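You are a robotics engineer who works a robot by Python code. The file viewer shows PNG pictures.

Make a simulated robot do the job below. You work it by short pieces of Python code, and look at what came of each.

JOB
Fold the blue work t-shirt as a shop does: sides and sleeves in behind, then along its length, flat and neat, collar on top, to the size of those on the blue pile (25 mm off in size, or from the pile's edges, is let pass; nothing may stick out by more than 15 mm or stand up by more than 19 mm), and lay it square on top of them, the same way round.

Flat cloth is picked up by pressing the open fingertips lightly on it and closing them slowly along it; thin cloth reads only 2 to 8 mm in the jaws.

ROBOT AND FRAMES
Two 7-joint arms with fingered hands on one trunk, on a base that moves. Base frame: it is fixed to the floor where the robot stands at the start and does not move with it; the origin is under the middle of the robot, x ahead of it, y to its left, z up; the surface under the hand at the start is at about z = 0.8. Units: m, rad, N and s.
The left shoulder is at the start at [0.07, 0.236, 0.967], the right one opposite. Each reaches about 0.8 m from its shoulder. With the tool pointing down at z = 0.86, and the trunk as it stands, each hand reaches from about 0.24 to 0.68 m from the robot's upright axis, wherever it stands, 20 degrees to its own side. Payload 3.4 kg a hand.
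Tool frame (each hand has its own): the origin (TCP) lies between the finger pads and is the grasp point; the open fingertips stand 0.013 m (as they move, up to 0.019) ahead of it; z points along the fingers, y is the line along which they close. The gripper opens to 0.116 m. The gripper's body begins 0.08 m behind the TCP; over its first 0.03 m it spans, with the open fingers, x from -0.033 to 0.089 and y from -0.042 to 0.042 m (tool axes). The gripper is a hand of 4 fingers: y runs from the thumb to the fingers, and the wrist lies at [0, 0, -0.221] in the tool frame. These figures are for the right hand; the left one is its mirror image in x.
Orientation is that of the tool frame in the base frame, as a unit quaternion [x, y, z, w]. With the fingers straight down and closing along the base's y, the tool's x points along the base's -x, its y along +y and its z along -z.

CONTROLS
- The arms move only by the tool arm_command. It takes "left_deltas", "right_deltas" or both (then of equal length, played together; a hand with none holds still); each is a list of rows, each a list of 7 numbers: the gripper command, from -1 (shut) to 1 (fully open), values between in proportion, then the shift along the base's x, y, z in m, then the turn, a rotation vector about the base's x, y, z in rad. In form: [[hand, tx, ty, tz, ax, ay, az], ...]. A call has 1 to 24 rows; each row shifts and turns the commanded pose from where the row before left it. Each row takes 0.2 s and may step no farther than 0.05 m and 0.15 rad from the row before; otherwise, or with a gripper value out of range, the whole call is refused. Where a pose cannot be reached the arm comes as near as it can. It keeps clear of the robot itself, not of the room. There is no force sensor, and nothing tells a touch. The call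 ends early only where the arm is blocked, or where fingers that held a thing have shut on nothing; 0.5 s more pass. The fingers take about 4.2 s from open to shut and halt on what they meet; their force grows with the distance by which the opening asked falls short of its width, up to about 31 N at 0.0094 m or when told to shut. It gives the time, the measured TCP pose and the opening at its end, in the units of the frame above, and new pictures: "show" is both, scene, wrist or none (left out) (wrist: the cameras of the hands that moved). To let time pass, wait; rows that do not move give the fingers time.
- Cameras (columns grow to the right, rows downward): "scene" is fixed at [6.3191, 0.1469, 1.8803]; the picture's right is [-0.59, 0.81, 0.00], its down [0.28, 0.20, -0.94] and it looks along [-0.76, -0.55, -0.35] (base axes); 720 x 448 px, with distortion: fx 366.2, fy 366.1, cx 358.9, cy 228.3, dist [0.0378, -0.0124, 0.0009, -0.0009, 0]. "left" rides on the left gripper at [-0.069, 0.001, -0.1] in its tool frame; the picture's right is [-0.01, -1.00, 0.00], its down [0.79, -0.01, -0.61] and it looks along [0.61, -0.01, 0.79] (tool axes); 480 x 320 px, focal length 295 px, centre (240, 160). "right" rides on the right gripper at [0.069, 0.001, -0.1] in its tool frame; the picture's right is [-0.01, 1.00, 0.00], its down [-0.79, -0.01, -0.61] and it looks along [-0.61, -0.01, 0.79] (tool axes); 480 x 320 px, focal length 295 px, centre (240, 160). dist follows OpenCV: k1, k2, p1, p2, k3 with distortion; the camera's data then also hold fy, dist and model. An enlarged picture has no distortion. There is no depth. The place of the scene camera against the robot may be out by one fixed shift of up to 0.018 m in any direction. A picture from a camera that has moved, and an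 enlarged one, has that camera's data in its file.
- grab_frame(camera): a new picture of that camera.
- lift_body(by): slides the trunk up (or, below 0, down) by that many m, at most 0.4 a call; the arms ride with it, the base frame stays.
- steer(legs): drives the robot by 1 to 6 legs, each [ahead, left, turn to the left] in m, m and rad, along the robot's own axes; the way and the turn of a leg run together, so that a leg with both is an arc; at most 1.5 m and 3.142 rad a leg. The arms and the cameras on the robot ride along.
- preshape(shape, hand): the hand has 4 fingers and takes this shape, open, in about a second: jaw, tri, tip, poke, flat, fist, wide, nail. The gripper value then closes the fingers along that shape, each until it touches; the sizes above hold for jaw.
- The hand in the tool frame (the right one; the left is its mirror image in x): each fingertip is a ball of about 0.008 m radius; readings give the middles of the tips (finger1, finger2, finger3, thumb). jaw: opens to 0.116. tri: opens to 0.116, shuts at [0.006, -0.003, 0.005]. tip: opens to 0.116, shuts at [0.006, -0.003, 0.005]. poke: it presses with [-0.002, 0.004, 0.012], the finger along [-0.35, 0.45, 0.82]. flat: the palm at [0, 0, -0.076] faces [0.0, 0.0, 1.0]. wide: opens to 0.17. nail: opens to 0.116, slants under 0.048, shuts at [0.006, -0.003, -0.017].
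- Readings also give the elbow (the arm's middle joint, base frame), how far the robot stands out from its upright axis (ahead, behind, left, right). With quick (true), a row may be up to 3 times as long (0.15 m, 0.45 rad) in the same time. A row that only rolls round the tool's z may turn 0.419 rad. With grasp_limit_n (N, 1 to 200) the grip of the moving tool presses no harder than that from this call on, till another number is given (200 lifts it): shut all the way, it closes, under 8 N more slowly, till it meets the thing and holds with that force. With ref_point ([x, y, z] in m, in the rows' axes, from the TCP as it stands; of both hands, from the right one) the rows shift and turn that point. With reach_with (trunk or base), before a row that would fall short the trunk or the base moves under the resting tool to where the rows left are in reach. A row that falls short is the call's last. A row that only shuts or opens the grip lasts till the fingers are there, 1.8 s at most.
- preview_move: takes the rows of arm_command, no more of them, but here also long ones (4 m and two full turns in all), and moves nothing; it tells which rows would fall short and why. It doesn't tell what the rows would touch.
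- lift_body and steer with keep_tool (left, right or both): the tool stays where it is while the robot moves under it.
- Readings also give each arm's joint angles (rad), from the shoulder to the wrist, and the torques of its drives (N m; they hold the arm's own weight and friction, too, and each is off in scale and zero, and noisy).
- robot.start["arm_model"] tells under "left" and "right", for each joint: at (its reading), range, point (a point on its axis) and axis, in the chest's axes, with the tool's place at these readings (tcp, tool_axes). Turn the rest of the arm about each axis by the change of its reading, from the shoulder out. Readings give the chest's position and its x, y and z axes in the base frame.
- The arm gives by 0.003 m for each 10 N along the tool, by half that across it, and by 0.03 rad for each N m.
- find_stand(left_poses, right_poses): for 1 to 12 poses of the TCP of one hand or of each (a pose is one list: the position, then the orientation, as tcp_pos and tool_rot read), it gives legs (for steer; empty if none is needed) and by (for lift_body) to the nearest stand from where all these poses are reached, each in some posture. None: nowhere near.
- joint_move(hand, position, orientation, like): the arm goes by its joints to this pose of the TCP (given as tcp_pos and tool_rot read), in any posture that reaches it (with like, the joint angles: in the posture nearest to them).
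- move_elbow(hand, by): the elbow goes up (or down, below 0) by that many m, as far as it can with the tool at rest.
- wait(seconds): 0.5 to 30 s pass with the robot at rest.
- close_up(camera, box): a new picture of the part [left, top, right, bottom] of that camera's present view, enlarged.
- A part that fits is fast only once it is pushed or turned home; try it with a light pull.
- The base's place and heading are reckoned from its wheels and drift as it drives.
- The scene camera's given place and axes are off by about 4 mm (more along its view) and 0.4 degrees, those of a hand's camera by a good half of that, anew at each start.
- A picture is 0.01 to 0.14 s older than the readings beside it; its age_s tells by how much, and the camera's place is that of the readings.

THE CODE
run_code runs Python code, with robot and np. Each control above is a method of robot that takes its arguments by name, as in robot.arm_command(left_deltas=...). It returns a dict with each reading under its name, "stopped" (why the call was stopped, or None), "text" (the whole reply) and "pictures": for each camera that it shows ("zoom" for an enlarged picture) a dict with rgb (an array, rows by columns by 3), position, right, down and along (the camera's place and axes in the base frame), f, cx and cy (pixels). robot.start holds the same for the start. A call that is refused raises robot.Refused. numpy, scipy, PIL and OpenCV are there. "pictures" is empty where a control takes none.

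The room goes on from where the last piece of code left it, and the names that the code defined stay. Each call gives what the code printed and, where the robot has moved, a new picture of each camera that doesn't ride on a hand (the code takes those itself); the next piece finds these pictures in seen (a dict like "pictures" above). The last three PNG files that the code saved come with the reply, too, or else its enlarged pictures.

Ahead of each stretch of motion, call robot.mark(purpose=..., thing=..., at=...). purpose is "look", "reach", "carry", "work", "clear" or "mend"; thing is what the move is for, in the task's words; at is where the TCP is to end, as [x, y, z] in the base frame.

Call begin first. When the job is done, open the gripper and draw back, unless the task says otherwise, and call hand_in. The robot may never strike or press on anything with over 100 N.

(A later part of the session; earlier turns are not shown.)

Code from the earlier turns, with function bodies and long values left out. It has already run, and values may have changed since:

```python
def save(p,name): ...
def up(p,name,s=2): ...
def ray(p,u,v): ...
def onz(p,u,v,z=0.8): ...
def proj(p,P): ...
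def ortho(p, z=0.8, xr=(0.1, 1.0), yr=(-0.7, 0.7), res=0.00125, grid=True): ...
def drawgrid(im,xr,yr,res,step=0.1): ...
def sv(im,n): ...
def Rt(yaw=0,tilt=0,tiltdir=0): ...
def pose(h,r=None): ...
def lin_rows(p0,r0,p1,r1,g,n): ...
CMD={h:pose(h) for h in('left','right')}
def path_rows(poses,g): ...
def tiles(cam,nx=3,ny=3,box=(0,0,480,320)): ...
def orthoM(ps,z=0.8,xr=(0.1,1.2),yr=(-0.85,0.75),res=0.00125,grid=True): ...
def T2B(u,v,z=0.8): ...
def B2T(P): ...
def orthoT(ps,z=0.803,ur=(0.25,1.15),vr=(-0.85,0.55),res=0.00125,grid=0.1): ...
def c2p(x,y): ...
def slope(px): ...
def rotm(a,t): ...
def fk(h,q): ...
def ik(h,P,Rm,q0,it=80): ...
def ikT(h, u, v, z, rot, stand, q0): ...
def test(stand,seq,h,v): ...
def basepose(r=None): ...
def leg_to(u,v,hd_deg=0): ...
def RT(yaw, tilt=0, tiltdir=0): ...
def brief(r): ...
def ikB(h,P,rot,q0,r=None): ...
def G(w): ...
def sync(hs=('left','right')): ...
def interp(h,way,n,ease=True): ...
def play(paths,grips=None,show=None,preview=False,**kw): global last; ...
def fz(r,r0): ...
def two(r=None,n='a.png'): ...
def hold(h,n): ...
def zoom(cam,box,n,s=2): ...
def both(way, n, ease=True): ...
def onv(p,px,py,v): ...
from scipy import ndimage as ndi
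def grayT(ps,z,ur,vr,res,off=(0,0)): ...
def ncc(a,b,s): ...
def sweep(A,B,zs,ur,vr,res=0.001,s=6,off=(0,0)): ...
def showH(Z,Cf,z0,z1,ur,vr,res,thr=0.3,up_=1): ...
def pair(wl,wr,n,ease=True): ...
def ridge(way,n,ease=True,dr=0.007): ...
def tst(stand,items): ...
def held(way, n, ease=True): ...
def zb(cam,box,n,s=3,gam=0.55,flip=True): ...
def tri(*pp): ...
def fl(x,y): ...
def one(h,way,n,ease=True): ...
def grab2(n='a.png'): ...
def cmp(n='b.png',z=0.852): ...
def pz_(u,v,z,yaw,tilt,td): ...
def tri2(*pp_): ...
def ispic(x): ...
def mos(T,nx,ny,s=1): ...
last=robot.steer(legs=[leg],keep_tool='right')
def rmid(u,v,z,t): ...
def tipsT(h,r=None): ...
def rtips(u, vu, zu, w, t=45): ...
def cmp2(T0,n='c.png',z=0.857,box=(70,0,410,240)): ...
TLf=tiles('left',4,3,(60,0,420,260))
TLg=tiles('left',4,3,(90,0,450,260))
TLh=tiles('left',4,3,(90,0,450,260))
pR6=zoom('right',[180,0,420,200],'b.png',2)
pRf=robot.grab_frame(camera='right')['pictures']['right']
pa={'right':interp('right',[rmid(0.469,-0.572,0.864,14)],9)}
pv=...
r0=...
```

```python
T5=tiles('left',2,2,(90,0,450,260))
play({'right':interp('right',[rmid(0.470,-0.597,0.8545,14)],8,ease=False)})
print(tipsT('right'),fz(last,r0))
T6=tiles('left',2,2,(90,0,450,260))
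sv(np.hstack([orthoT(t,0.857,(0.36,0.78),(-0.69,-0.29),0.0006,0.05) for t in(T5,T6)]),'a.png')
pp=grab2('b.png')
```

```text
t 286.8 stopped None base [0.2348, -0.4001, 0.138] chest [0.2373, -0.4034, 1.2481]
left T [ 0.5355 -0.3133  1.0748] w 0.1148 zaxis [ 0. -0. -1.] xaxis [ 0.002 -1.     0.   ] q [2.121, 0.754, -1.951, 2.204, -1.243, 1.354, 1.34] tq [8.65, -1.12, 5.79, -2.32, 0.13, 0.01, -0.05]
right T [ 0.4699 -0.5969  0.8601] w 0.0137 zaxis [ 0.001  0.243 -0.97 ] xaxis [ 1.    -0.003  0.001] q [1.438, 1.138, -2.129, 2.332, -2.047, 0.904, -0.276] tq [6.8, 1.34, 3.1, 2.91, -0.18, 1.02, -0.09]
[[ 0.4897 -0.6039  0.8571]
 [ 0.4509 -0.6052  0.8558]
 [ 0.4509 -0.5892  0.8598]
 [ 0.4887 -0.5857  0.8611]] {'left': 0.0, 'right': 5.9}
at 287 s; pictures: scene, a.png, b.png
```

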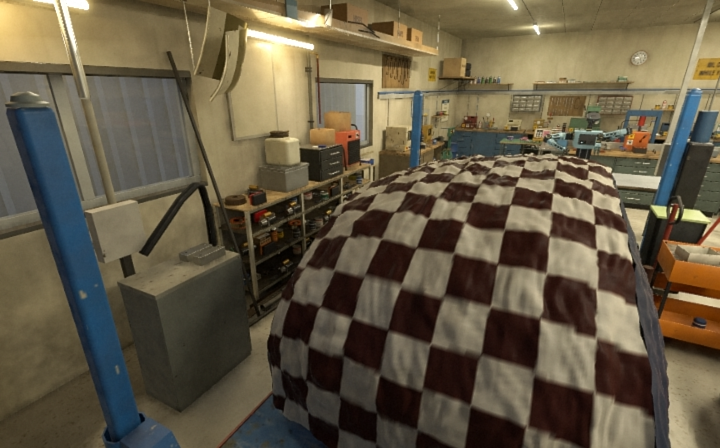

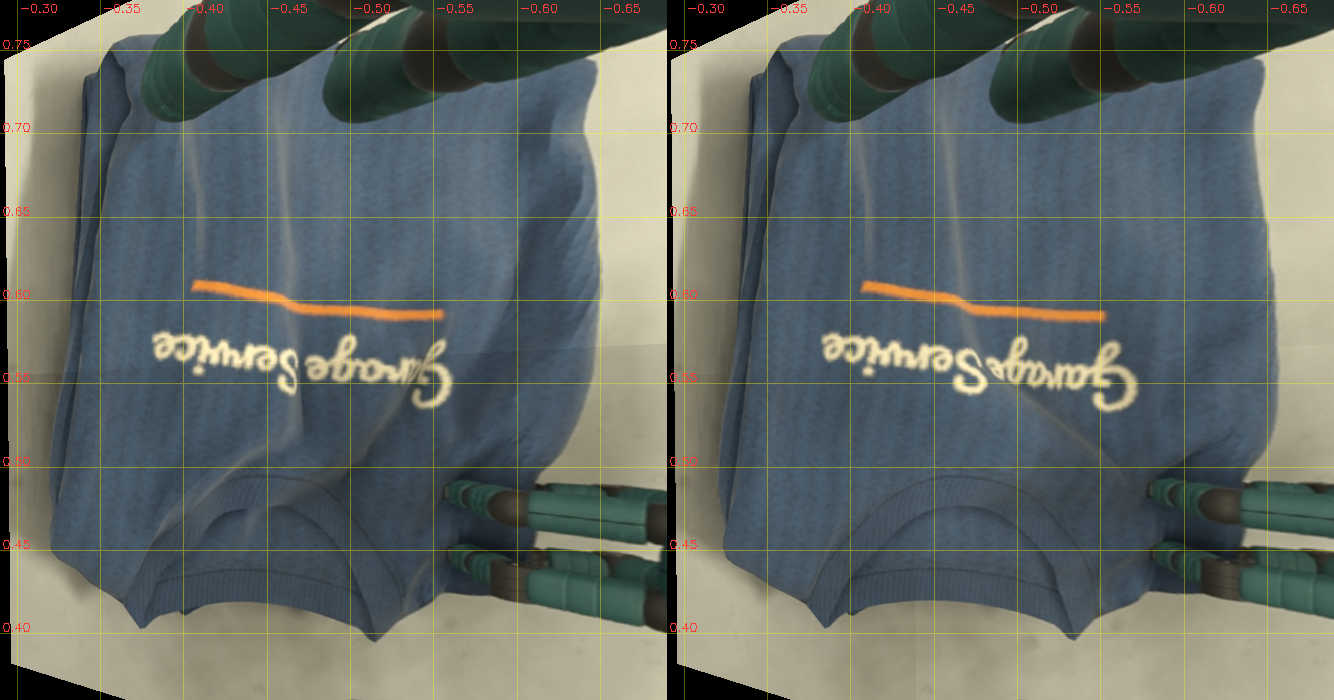

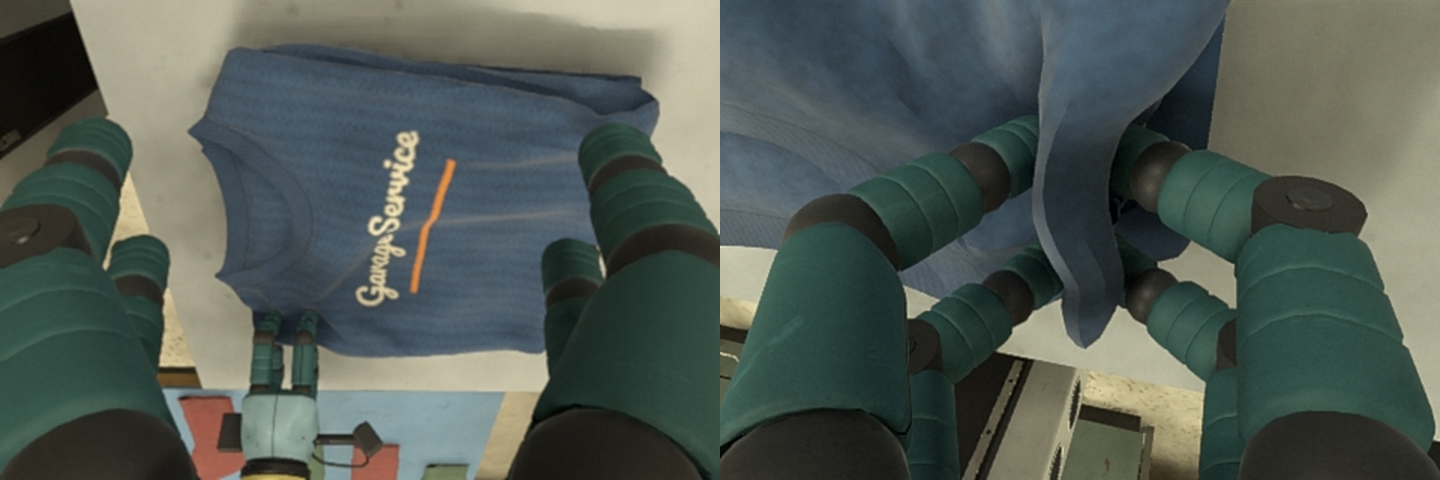

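```python
robot.mark(purpose='mend',thing='blue work t-shirt',at=T2B(0.525,-0.419,0.863).tolist())
rr0=r0
pa=one('left',[(0.525,-0.419,0.91,90,2.5),(0.525,-0.419,0.876,90,2.5)],11)
play(pa,{'left':G(0.054)})
r0=last
play(one('left',[(0.525,-0.419,0.8625,90,2.5)],4))
print(tipsT('left'),fz(last,r0)); print(last['left_fingertips'],r0['left_fingertips'])
pp=grab2('b.png')
```

```text
t 289.5 stopped None base [0.2348, -0.4001, 0.138] chest [0.2377, -0.4041, 1.2477]
left T [ 0.5251 -0.4177  0.8763] w 0.0536 zaxis [ 0.042 -0.    -0.999] xaxis [ 0.003 -1.     0.   ] q [1.691, 0.215, -2.164, 1.929, -1.714, 1.005, 1.737] tq [9.89, 0.8, 5.25, -0.27, 0.02, -0.02, 0.04]
right T [ 0.4698 -0.5976  0.86  ] w 0.0137 zaxis [ 0.001  0.243 -0.97 ] xaxis [ 1.    -0.001  0.001] q [1.438, 1.141, -2.129, 2.335, -2.049, 0.904, -0.276] tq [6.24, 1.02, 3.27, 2.87, -0.13, 1.02, -0.07]
t 290.7 stopped None base [0.2348, -0.4001, 0.138] chest [0.2374, -0.4041, 1.2478]
left T [ 0.5257 -0.4177  0.8636] w 0.054 zaxis [ 0.043 -0.    -0.999] xaxis [ 0.002 -1.     0.   ] q [1.662, 0.202, -2.18, 1.902, -1.74, 0.99, 1.738] tq [9.27, -0.21, 4.35, -1.01, -0.07, -0.06, 0.04]
right T [ 0.4697 -0.5977  0.8601] w 0.0137 zaxis [ 0.001  0.243 -0.97 ] xaxis [ 1.    -0.003  0.001] q [1.438, 1.141, -2.129, 2.334, -2.047, 0.904, -0.276] tq [6.15, 0.51, 3.25, 2.68, -0.09, 1.04, -0.06]
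[[ 0.4904 -0.3987  0.8574]
 [ 0.4908 -0.4374  0.8563]
 [ 0.5596 -0.4375  0.8602]
 [ 0.5609 -0.3994  0.86  ]] {'left': 2.9, 'right': 0.4}
[[-0.0191, 0.0355, 0.0047], [0.0196, 0.0352, 0.0058], [0.0198, -0.0337, 0.0048], [-0.0183, -0.0351, 0.0051]] [[-0.0191, 0.0355, 0.0047], [0.0196, 0.0352, 0.0058], [0.0198, -0.0337, 0.0048], [-0.0183, -0.0351, 0.0051]]
at 291 s; pictures: scene, b.png
```

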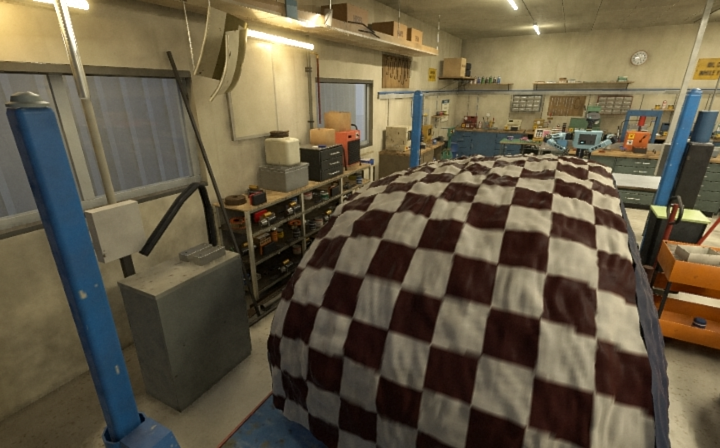

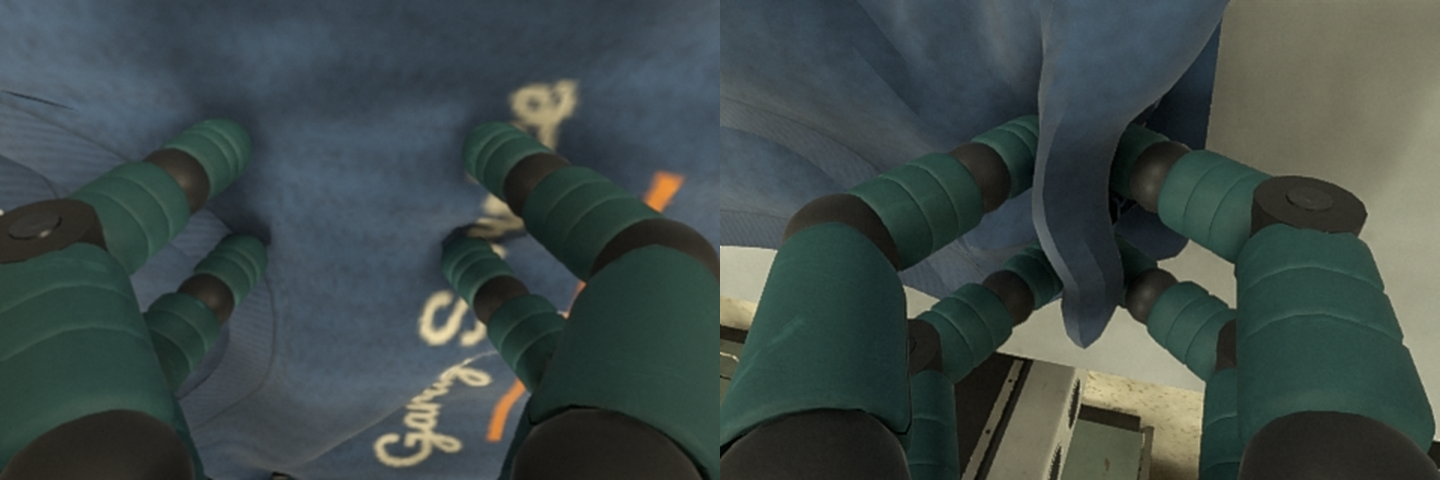

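```python
pA=robot.grab_frame(camera='left')['pictures']['left']
n=10
pa={'left':[CMD['left'],(T2B(0.525,-0.419,0.8605),RT(90,2.5,0))]+[(T2B(0.525-0.003*k/n,-0.419-0.033*k/n,0.8605),RT(90,2.5,0)) for k in range(1,n+1)],
    'right':[CMD['right']]*2+[rmid(0.470+0.007*k/n,-0.597-0.035*k/n,0.8545,14) for k in range(1,n+1)]}
play(pa)
print(tipsT('left'),tipsT('right'),fz(last,r0))
pB=robot.grab_frame(camera='left')['pictures']['left']
sv(np.hstack([orthoT([x],0.855,(0.43,0.63),(-0.62,-0.35),0.0004,0.02) for x in(pA,pB)]),'a.png')
pp=grab2('b.png')
```

```text
t 294.1 stopped None base [0.2348, -0.4001, 0.138] chest [0.2371, -0.4037, 1.2471]
left T [ 0.5227 -0.4493  0.8616] w 0.0544 zaxis [ 0.042 -0.    -0.999] xaxis [ 0.003 -1.     0.   ] q [1.637, 0.098, -2.15, 1.815, -1.702, 1.007, 1.752] tq [9.18, -0.78, 5.55, -0.97, -0.26, -0.41, -0.09]
right T [ 0.4767 -0.6327  0.8599] w 0.0137 zaxis [ 0.001  0.243 -0.97 ] xaxis [ 1.    -0.001  0.001] q [1.503, 1.26, -2.182, 2.313, -1.965, 0.88, -0.456] tq [6.19, 0.17, 3.47, 1.98, -0.17, 1.14, -0.08]
[[ 0.4861 -0.4298  0.8559]
 [ 0.4878 -0.469   0.8543]
 [ 0.5583 -0.4683  0.8576]
 [ 0.5579 -0.4309  0.858 ]] [[ 0.4965 -0.6397  0.8569]
 [ 0.4577 -0.641   0.8556]
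 [ 0.4577 -0.625   0.8596]
 [ 0.4955 -0.6215  0.8609]] {'left': 0.9, 'right': 0.8}
at 295 s; pictures: scene, a.png, b.png
```

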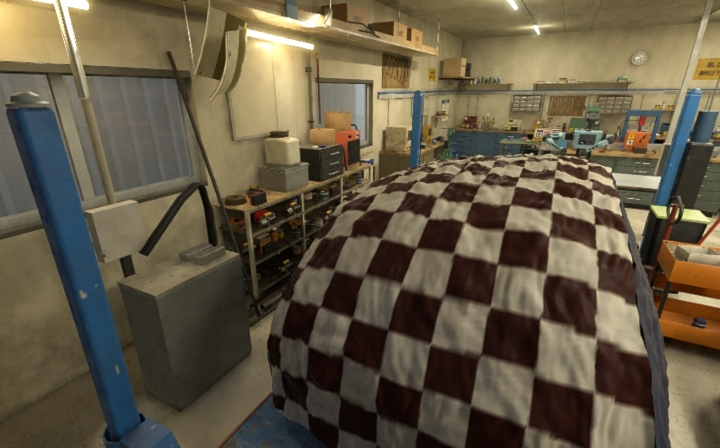

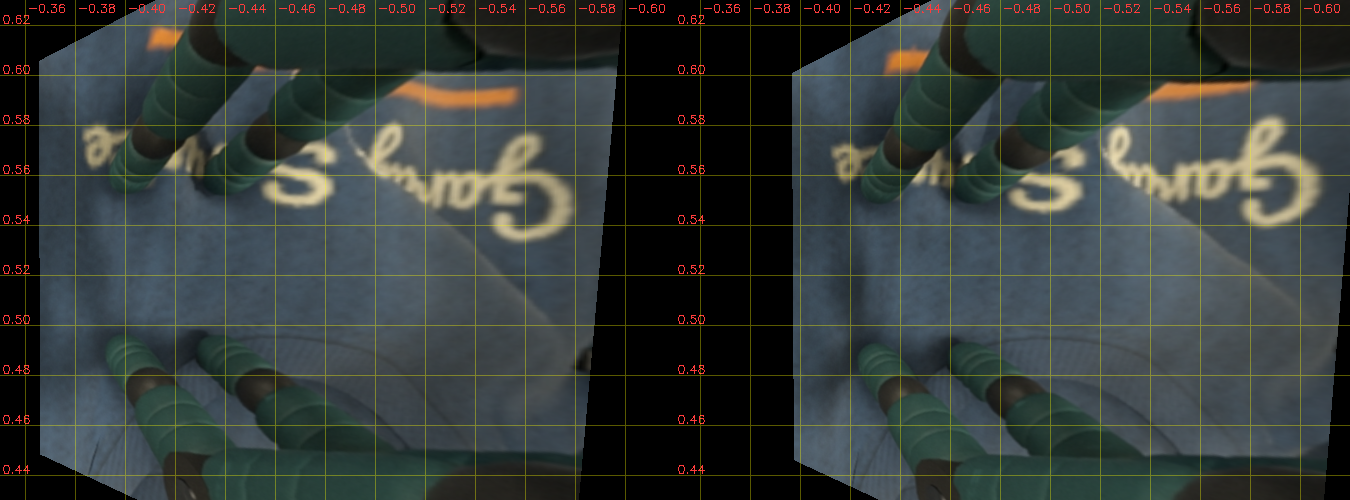

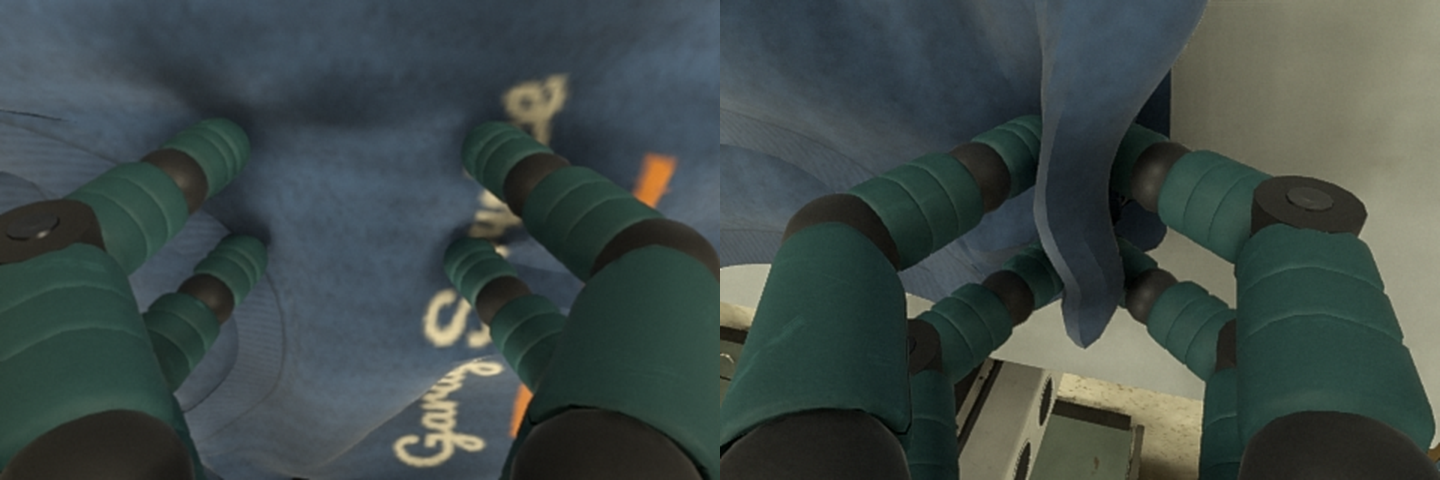

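```python
pR7=zoom('right',[200,0,380,200],'a.png',3)
pRg=robot.grab_frame(camera='right')['pictures']['right']
for nm,(x,y) in [('edge',((1170-720)/1.5,60/1.5)),('edge',((1170-720)/1.5,125/1.5)),('corner',((1160-720)/1.5,245/1.5))]:
    print(nm,[B2T(onz(pRg,x,y,zz)).round(4) for zz in(0.81,0.83,0.845)])
print(B2T(pRg['position']))
sv(orthoT([pRg],0.80,(0.30,0.56),(-0.82,-0.52),0.0004,0.02),'b.png')
```

```text
edge [array([ 0.5082, -0.6509,  0.81  ]), array([ 0.5135, -0.6519,  0.83  ]), array([ 0.5175, -0.6528,  0.845 ])]
edge [array([ 0.4871, -0.6532,  0.81  ]), array([ 0.4953, -0.654 ,  0.83  ]), array([ 0.5014, -0.6546,  0.845 ])]
corner [array([ 0.4357, -0.655 ,  0.81  ]), array([ 0.4509, -0.6555,  0.83  ]), array([ 0.4623, -0.6559,  0.845 ])]
[ 0.54712936 -0.65885765  0.9567    ]
at 295 s; pictures: a.png, b.png
```

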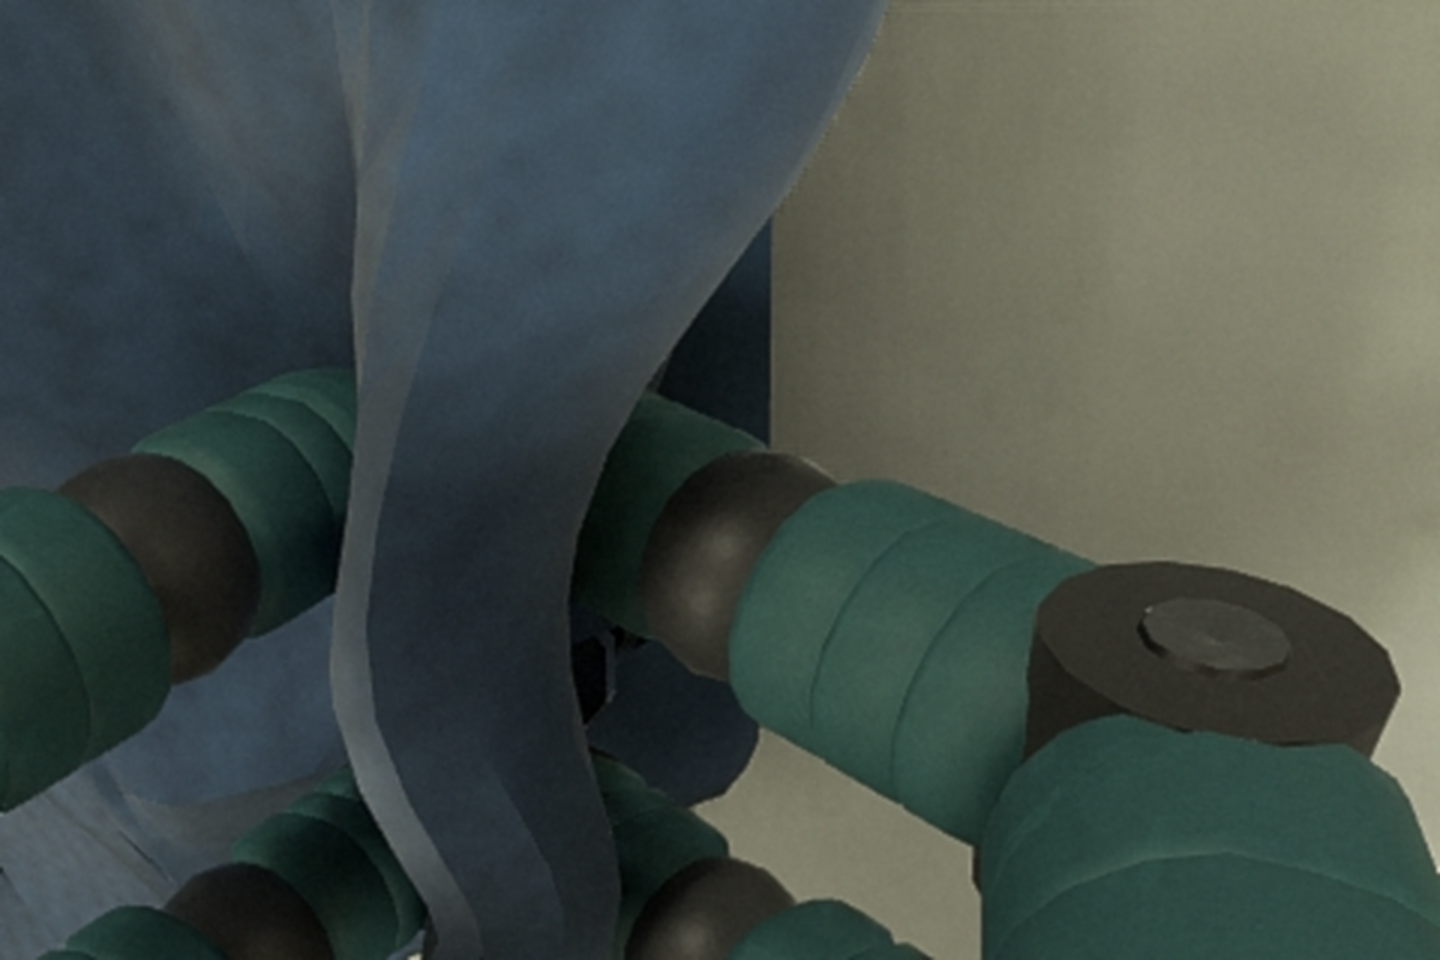

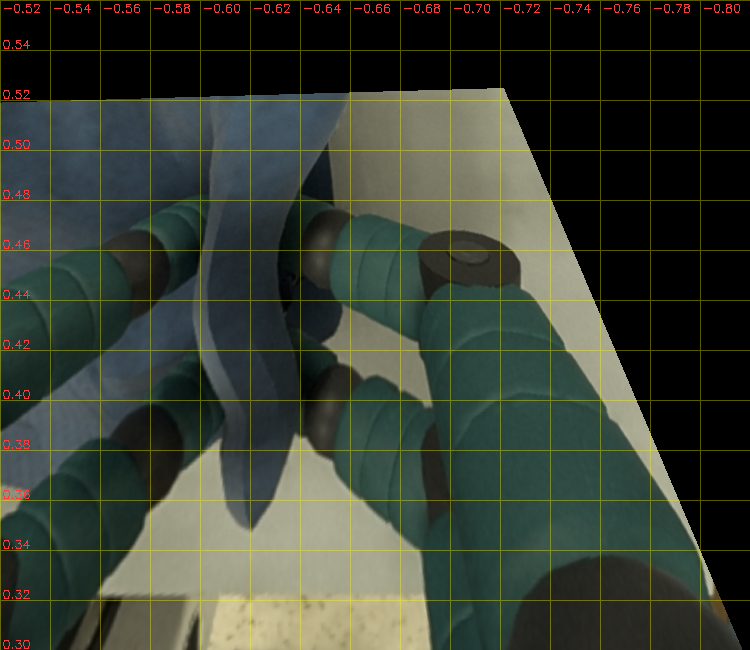

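```python
pA=pB
pa={'left':[CMD['left']]+[(T2B(0.522,-0.452,z),RT(90,t,0)) for z,t in((0.862,1.5),(0.8635,0.5),(0.8645,-0.5))],
    'right':interp('right',[rmid(0.477,-0.632,0.868,26)],3)}
n=6
pa['left']+=[(T2B(0.522,-0.452+0.021*k/n,0.8645),RT(90,-0.5,0)) for k in range(1,n+1)]
pa['right']+=[rmid(0.477,-0.632+0.016*k/n,0.868,26+9*k/n) for k in range(1,n+1)]
play(pa)
print(tipsT('left'),tipsT('right'),fz(last,r0))
pB=robot.grab_frame(camera='left')['pictures']['left']
sv(np.hstack([orthoT([x],0.855,(0.43,0.63),(-0.62,-0.35),0.0004,0.02) for x in(pA,pB)]),'a.png')
pp=grab2('b.png')
```

```text
t 297.8 stopped None base [0.2348, -0.4001, 0.138] chest [0.2381, -0.4054, 1.2471]
left T [ 0.5227 -0.4305  0.8649] w 0.0544 zaxis [-0.008  0.001 -1.   ] xaxis [ 0.    -1.    -0.001] q [1.644, 0.178, -2.15, 1.848, -1.655, 1.007, 1.672] tq [10.01, 0.26, 4.9, -0.52, 0.18, 0.19, 0.0]
right T [ 0.4771 -0.6195  0.8717] w 0.0137 zaxis [-0.005  0.574 -0.819] xaxis [ 1.     0.001 -0.006] q [1.436, 1.419, -2.162, 2.218, -1.45, 0.611, -1.065] tq [5.69, -0.29, 5.16, 5.03, 0.31, -0.41, -0.1]
[[ 0.4884 -0.411   0.8606]
 [ 0.4874 -0.4501  0.8594]
 [ 0.558  -0.4496  0.8591]
 [ 0.5577 -0.4122  0.8595]] [[ 0.4959 -0.6247  0.8663]
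 [ 0.4583 -0.6251  0.8665]
 [ 0.4581 -0.6123  0.8743]
 [ 0.4959 -0.6094  0.8765]] {'left': 0.5, 'right': -5.1}
at 298 s; pictures: scene, a.png, b.png
```

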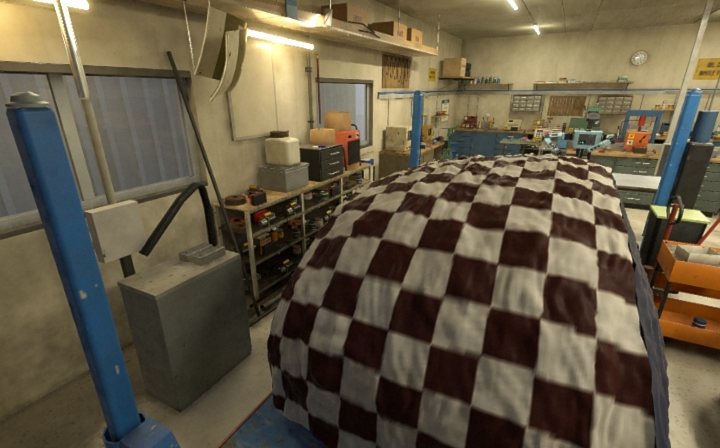

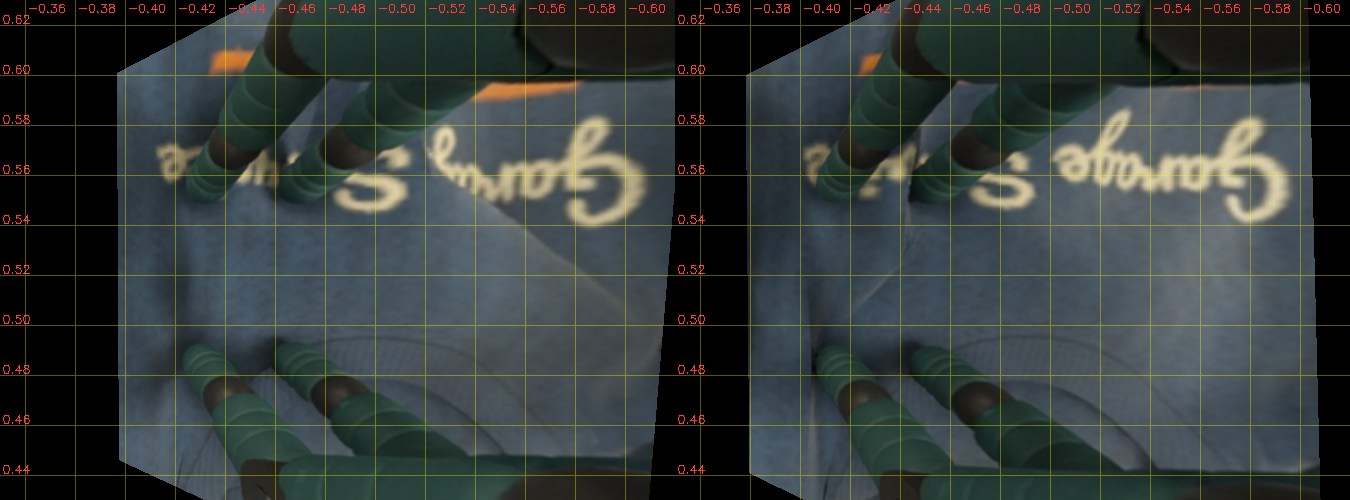

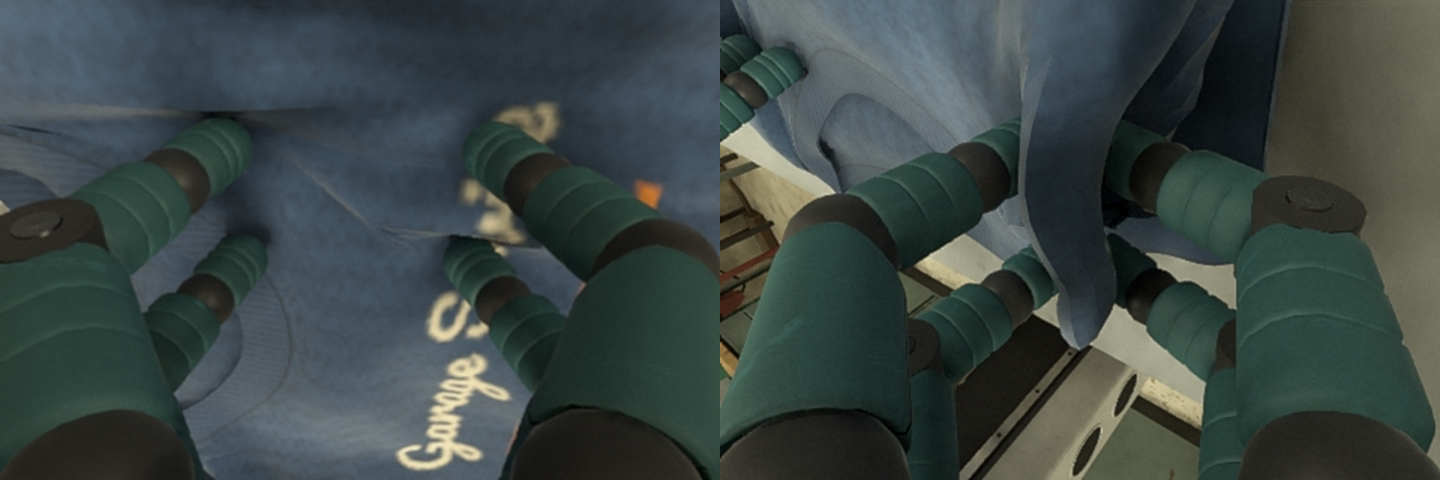

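```python
def pile_edge(pic,rows=(10,40,70,100),x0=300,zz=0.825):
    g=pic['rgb'].astype(float); d=g[...,0]+g[...,1]*0.3-g[...,2]*1.2
    out=[]
    for y in rows:
        r=ndi.gaussian_filter1d(g[y-2:y+3,:,0].mean(0),1); gr=np.gradient(r); x=x0+int(np.argmax(gr[x0:470]))
        out.append((x,tuple(B2T(onz(pic,x+0.5,y+0.5,zz))[:2].round(4).tolist())))
    return out
print(pile_edge(pp['right']))
pA=pB; n=6
pa={'left':[CMD['left']]+[(T2B(0.522,-0.431+0.021*k/n,0.8645),RT(90,-0.5,0)) for k in range(1,n+1)],
    'right':[CMD['right']]+[rmid(0.477,-0.616+0.020*k/n,0.868,35) for k in range(1,n+1)]}
play(pa)
print(tipsT('left'),tipsT('right'),fz(last,r0))
pB=robot.grab_frame(camera='left')['pictures']['left']
sv(np.hstack([orthoT([x],0.855,(0.43,0.63),(-0.61,-0.34),0.0004,0.02) for x in(pA,pB)]),'a.png')
pp=grab2('b.png'); print(pile_edge(pp['right'],x0=350))
```

```text
[(375, (0.5245, -0.6501)), (371, (0.514, -0.6513)), (367, (0.5023, -0.6527)), (363, (0.4892, -0.6542))]
t 302.6 stopped None base [0.2348, -0.4001, 0.138] chest [0.238, -0.4054, 1.2471]
left T [ 0.5229 -0.4094  0.8648] w 0.0544 zaxis [-0.008  0.001 -1.   ] xaxis [ 0.    -1.    -0.001] q [1.66, 0.244, -2.173, 1.904, -1.679, 0.993, 1.662] tq [9.79, 0.64, 4.88, -0.5, 0.21, 0.26, -0.03]
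right T [ 0.477  -0.6     0.8724] w 0.0137 zaxis [-0.005  0.574 -0.819] xaxis [ 1.     0.001 -0.006] q [1.428, 1.36, -2.157, 2.238, -1.525, 0.581, -0.948] tq [5.77, -0.2, 4.88, 4.64, 0.25, -0.48, -0.11]
[[ 0.4887 -0.3899  0.8605]
 [ 0.4877 -0.429   0.8593]
 [ 0.5583 -0.4284  0.859 ]
 [ 0.558  -0.391   0.8594]] [[ 0.4958 -0.6052  0.867 ]
 [ 0.4582 -0.6056  0.8672]
 [ 0.458  -0.5928  0.875 ]
 [ 0.4959 -0.5899  0.8772]] {'left': 0.9, 'right': -4.3}
[(441, (0.5266, -0.651)), (433, (0.517, -0.6519)), (426, (0.5065, -0.6533)), (418, (0.4946, -0.6544))]
at 303 s; pictures: scene, a.png, b.png
```

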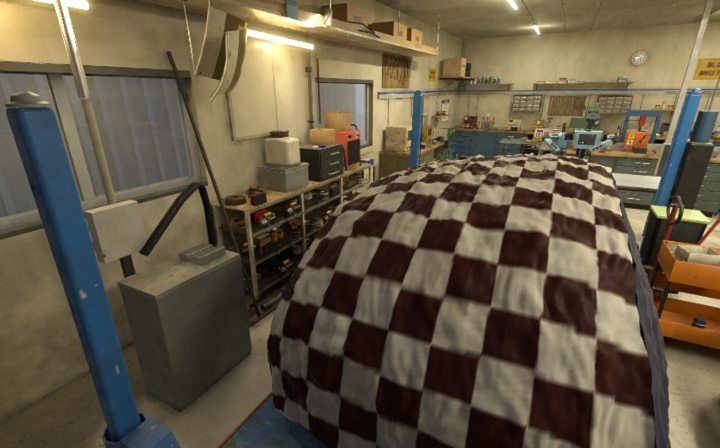

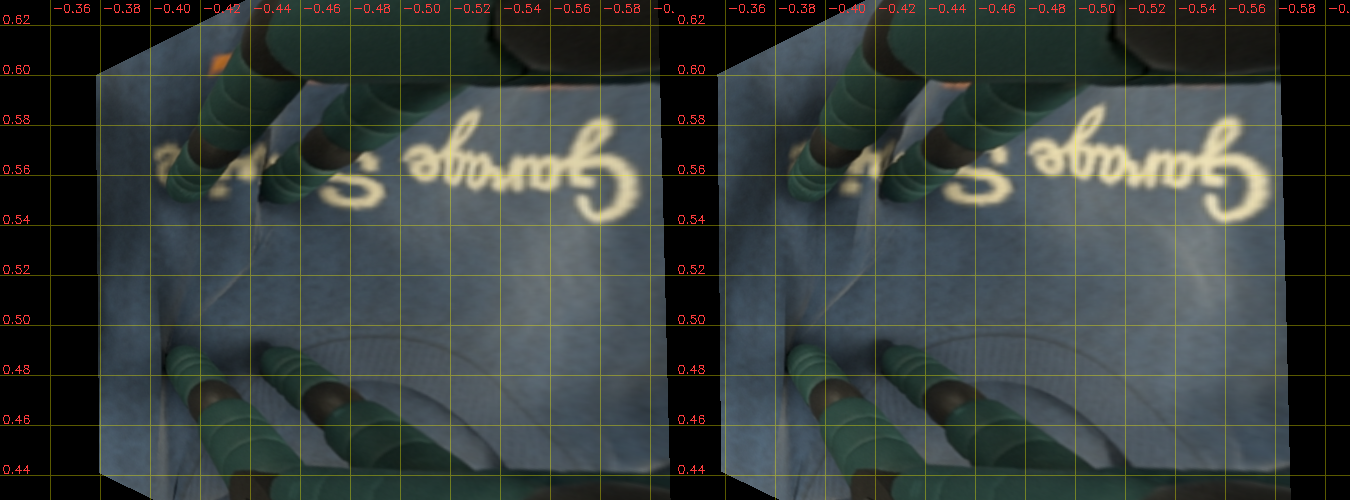

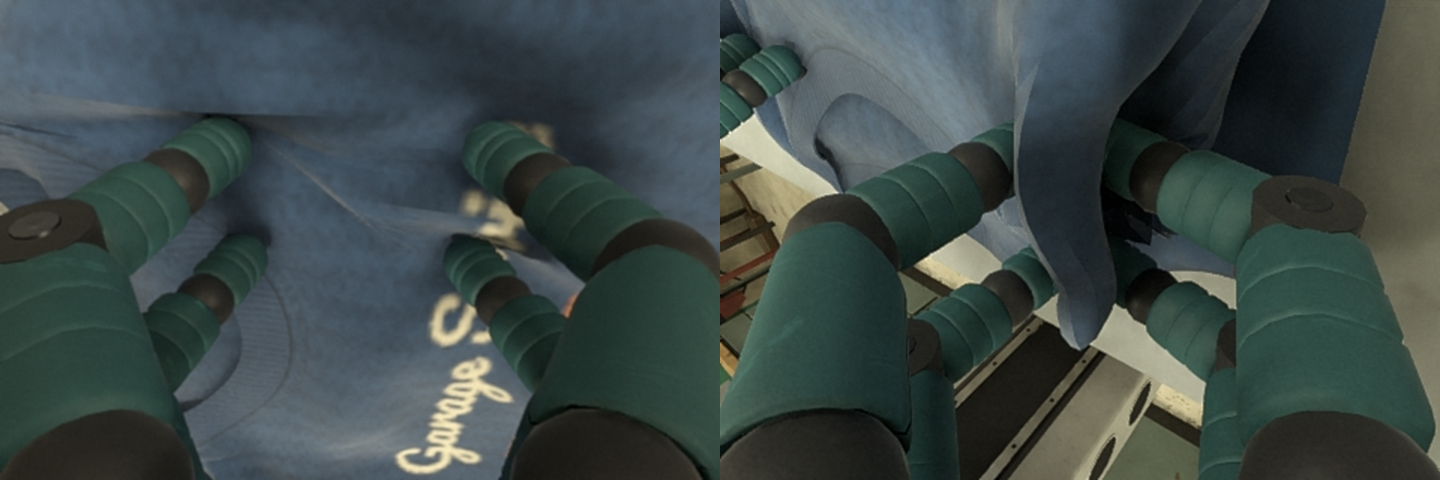

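```python
pa=one('left',[(0.522,-0.410,0.895,90,0),(0.575,-0.30,1.09,90,0)],10)
play(pa,{'left':[G(0.054)]*2+[1]*8})
TLi=tiles('left',4,3,(70,0,430,260))
sv(np.hstack([orthoT(t,0.857,(0.36,0.80),(-0.69,-0.28),0.0006,0.05) for t in(TLf,TLi)]),'a.png')
pp=grab2('b.png'); zoom('left',[110,10,400,110],'c.png',3)
```

```text
t 309.7 stopped None base [0.2348, -0.4001, 0.138] chest [0.2378, -0.4044, 1.2467]
left T [ 0.5759 -0.299   1.0905] w 0.1156 zaxis [ 0.001 -0.002 -1.   ] xaxis [ 0.    -1.     0.002] q [2.128, 0.761, -1.955, 2.059, -1.213, 1.403, 1.192] tq [9.37, -1.54, 6.07, -2.46, 0.07, -0.01, 0.01]
right T [ 0.4772 -0.5991  0.872 ] w 0.0137 zaxis [-0.005  0.574 -0.819] xaxis [ 1.     0.001 -0.006] q [1.428, 1.36, -2.157, 2.238, -1.525, 0.581, -0.946] tq [6.24, 0.52, 5.13, 5.09, 0.35, -0.37, -0.13]
at 310 s; pictures: scene, a.png, b.png, c.png
```

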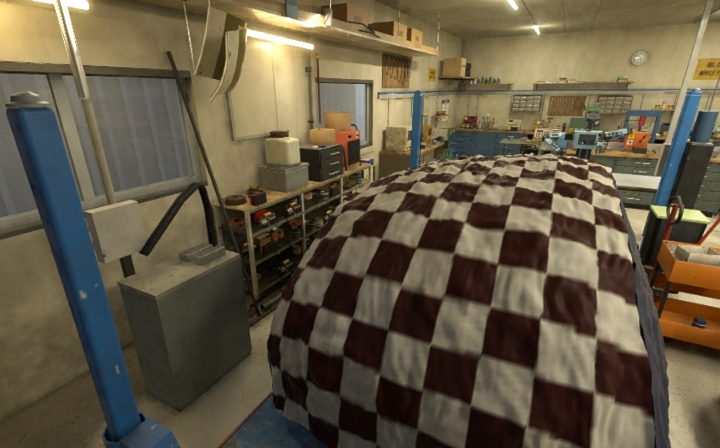

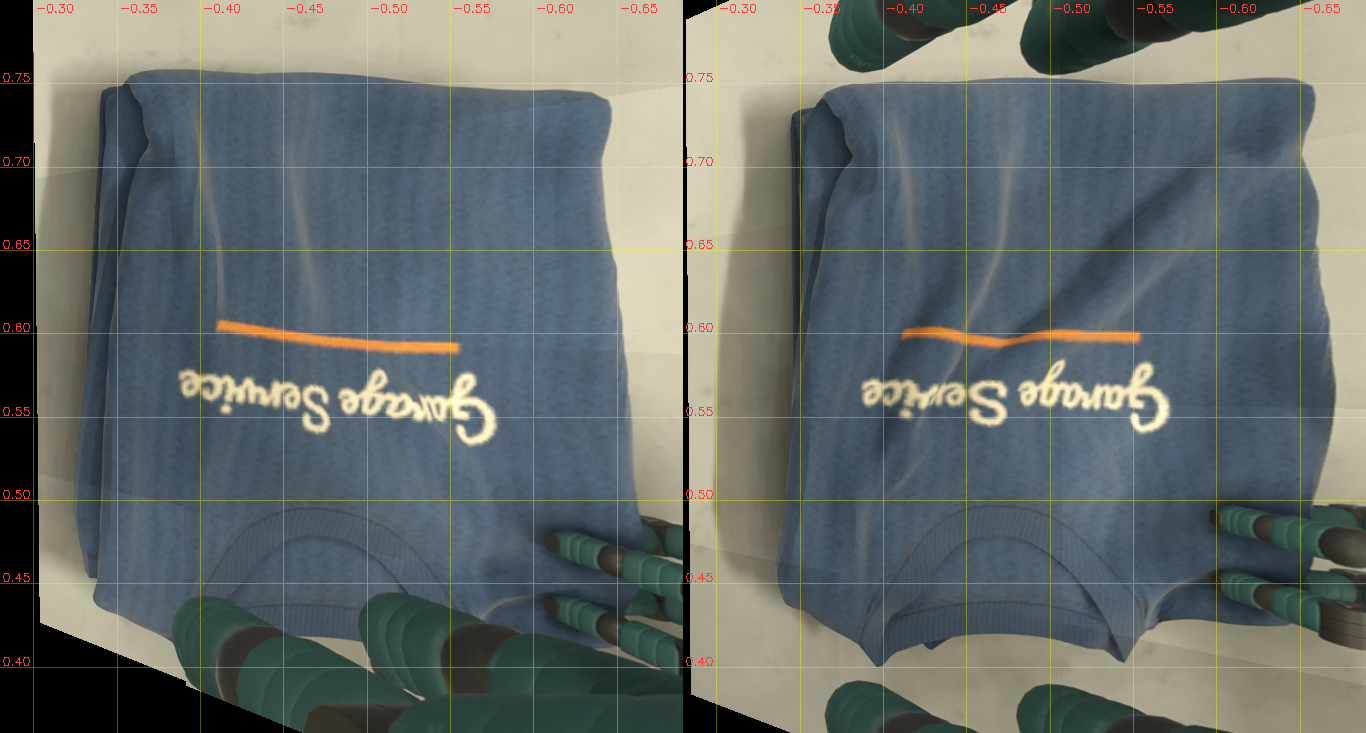

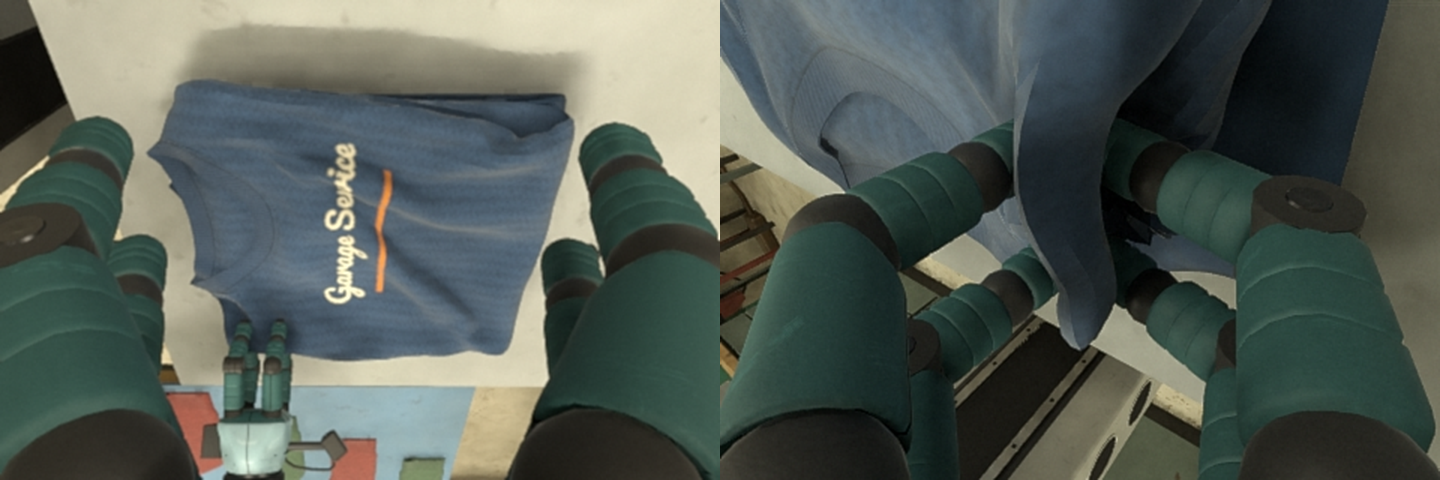

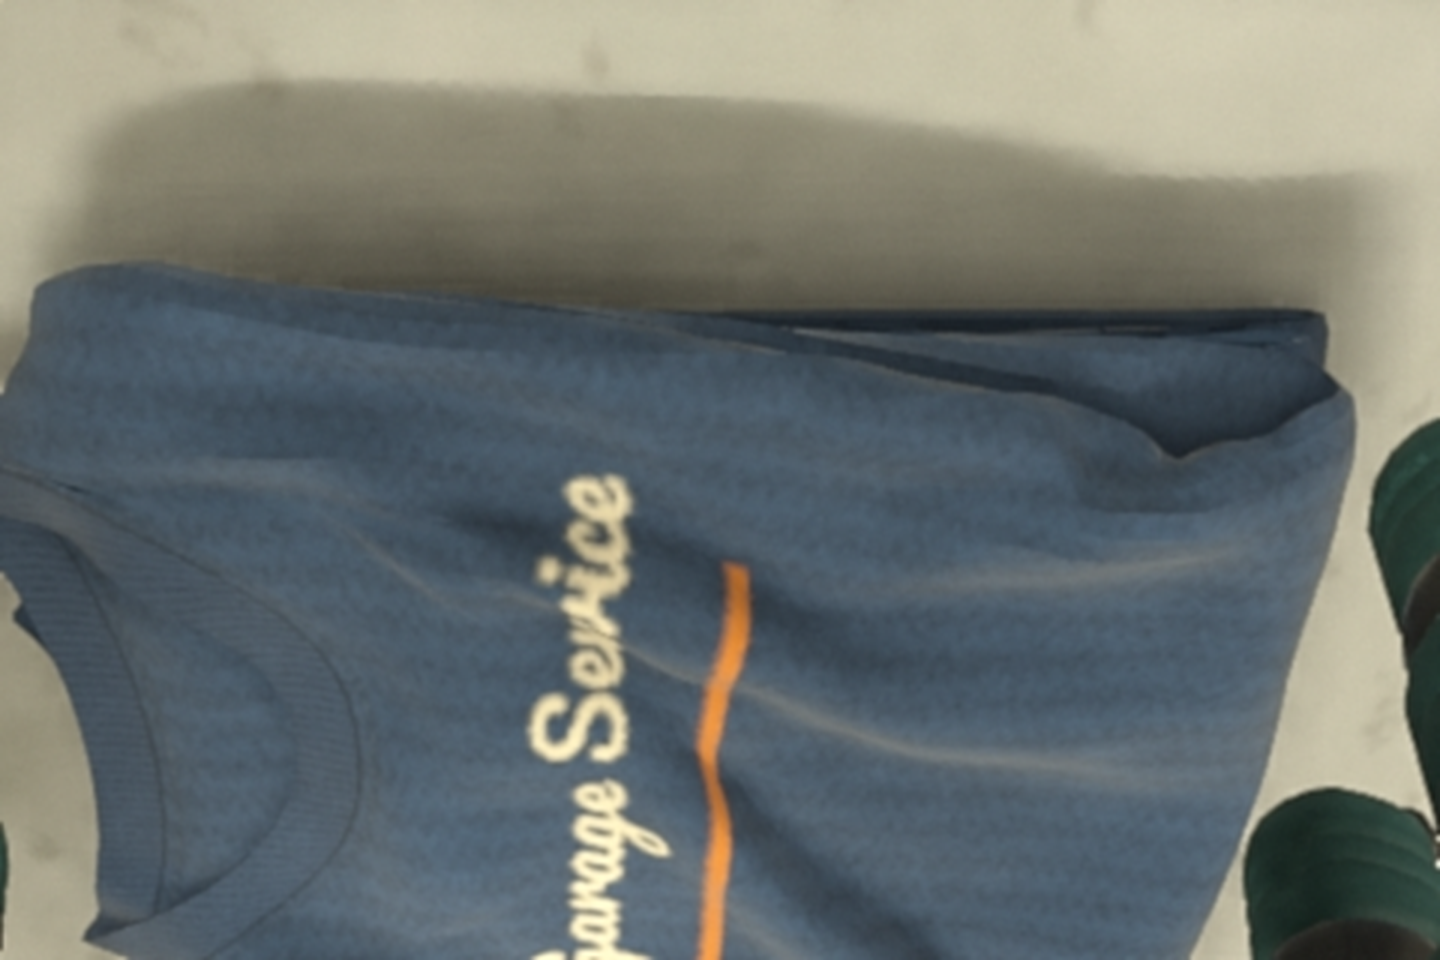

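```python
pR8=zoom('right',[240,0,450,190],'a.png',3)
pRh=robot.grab_frame(camera='right')['pictures']['right']
for nm,(x,y) in [('H',(1212,165)),('H',(1228,100)),('H',(1268,5)),('hem',(1165,237))]:
    print(nm,[B2T(onz(pRh,(x-720)/1.5,y/1.5,zz)).round(4) for zz in(0.84,0.85)])
sv(orthoT([pRh],0.843,(0.40,0.56),(-0.68,-0.54),0.0002,0.01),'b.png')
print(tipsT('right'),pR8['rgb'].shape)
```

```text
H [array([ 0.4881, -0.6235,  0.84  ]), array([ 0.4934, -0.6265,  0.85  ])]
H [array([ 0.5069, -0.6244,  0.84  ]), array([ 0.5106, -0.6273,  0.85  ])]
H [array([ 0.5291, -0.6291,  0.84  ]), array([ 0.5308, -0.6316,  0.85  ])]
hem [array([ 0.4578, -0.6123,  0.84  ]), array([ 0.4658, -0.6163,  0.85  ])]
[[ 0.4959 -0.6044  0.8666]
 [ 0.4583 -0.6047  0.8668]
 [ 0.4582 -0.5919  0.8746]
 [ 0.496  -0.589   0.8768]] (320, 480, 3)
at 310 s; pictures: a.png, b.png
```

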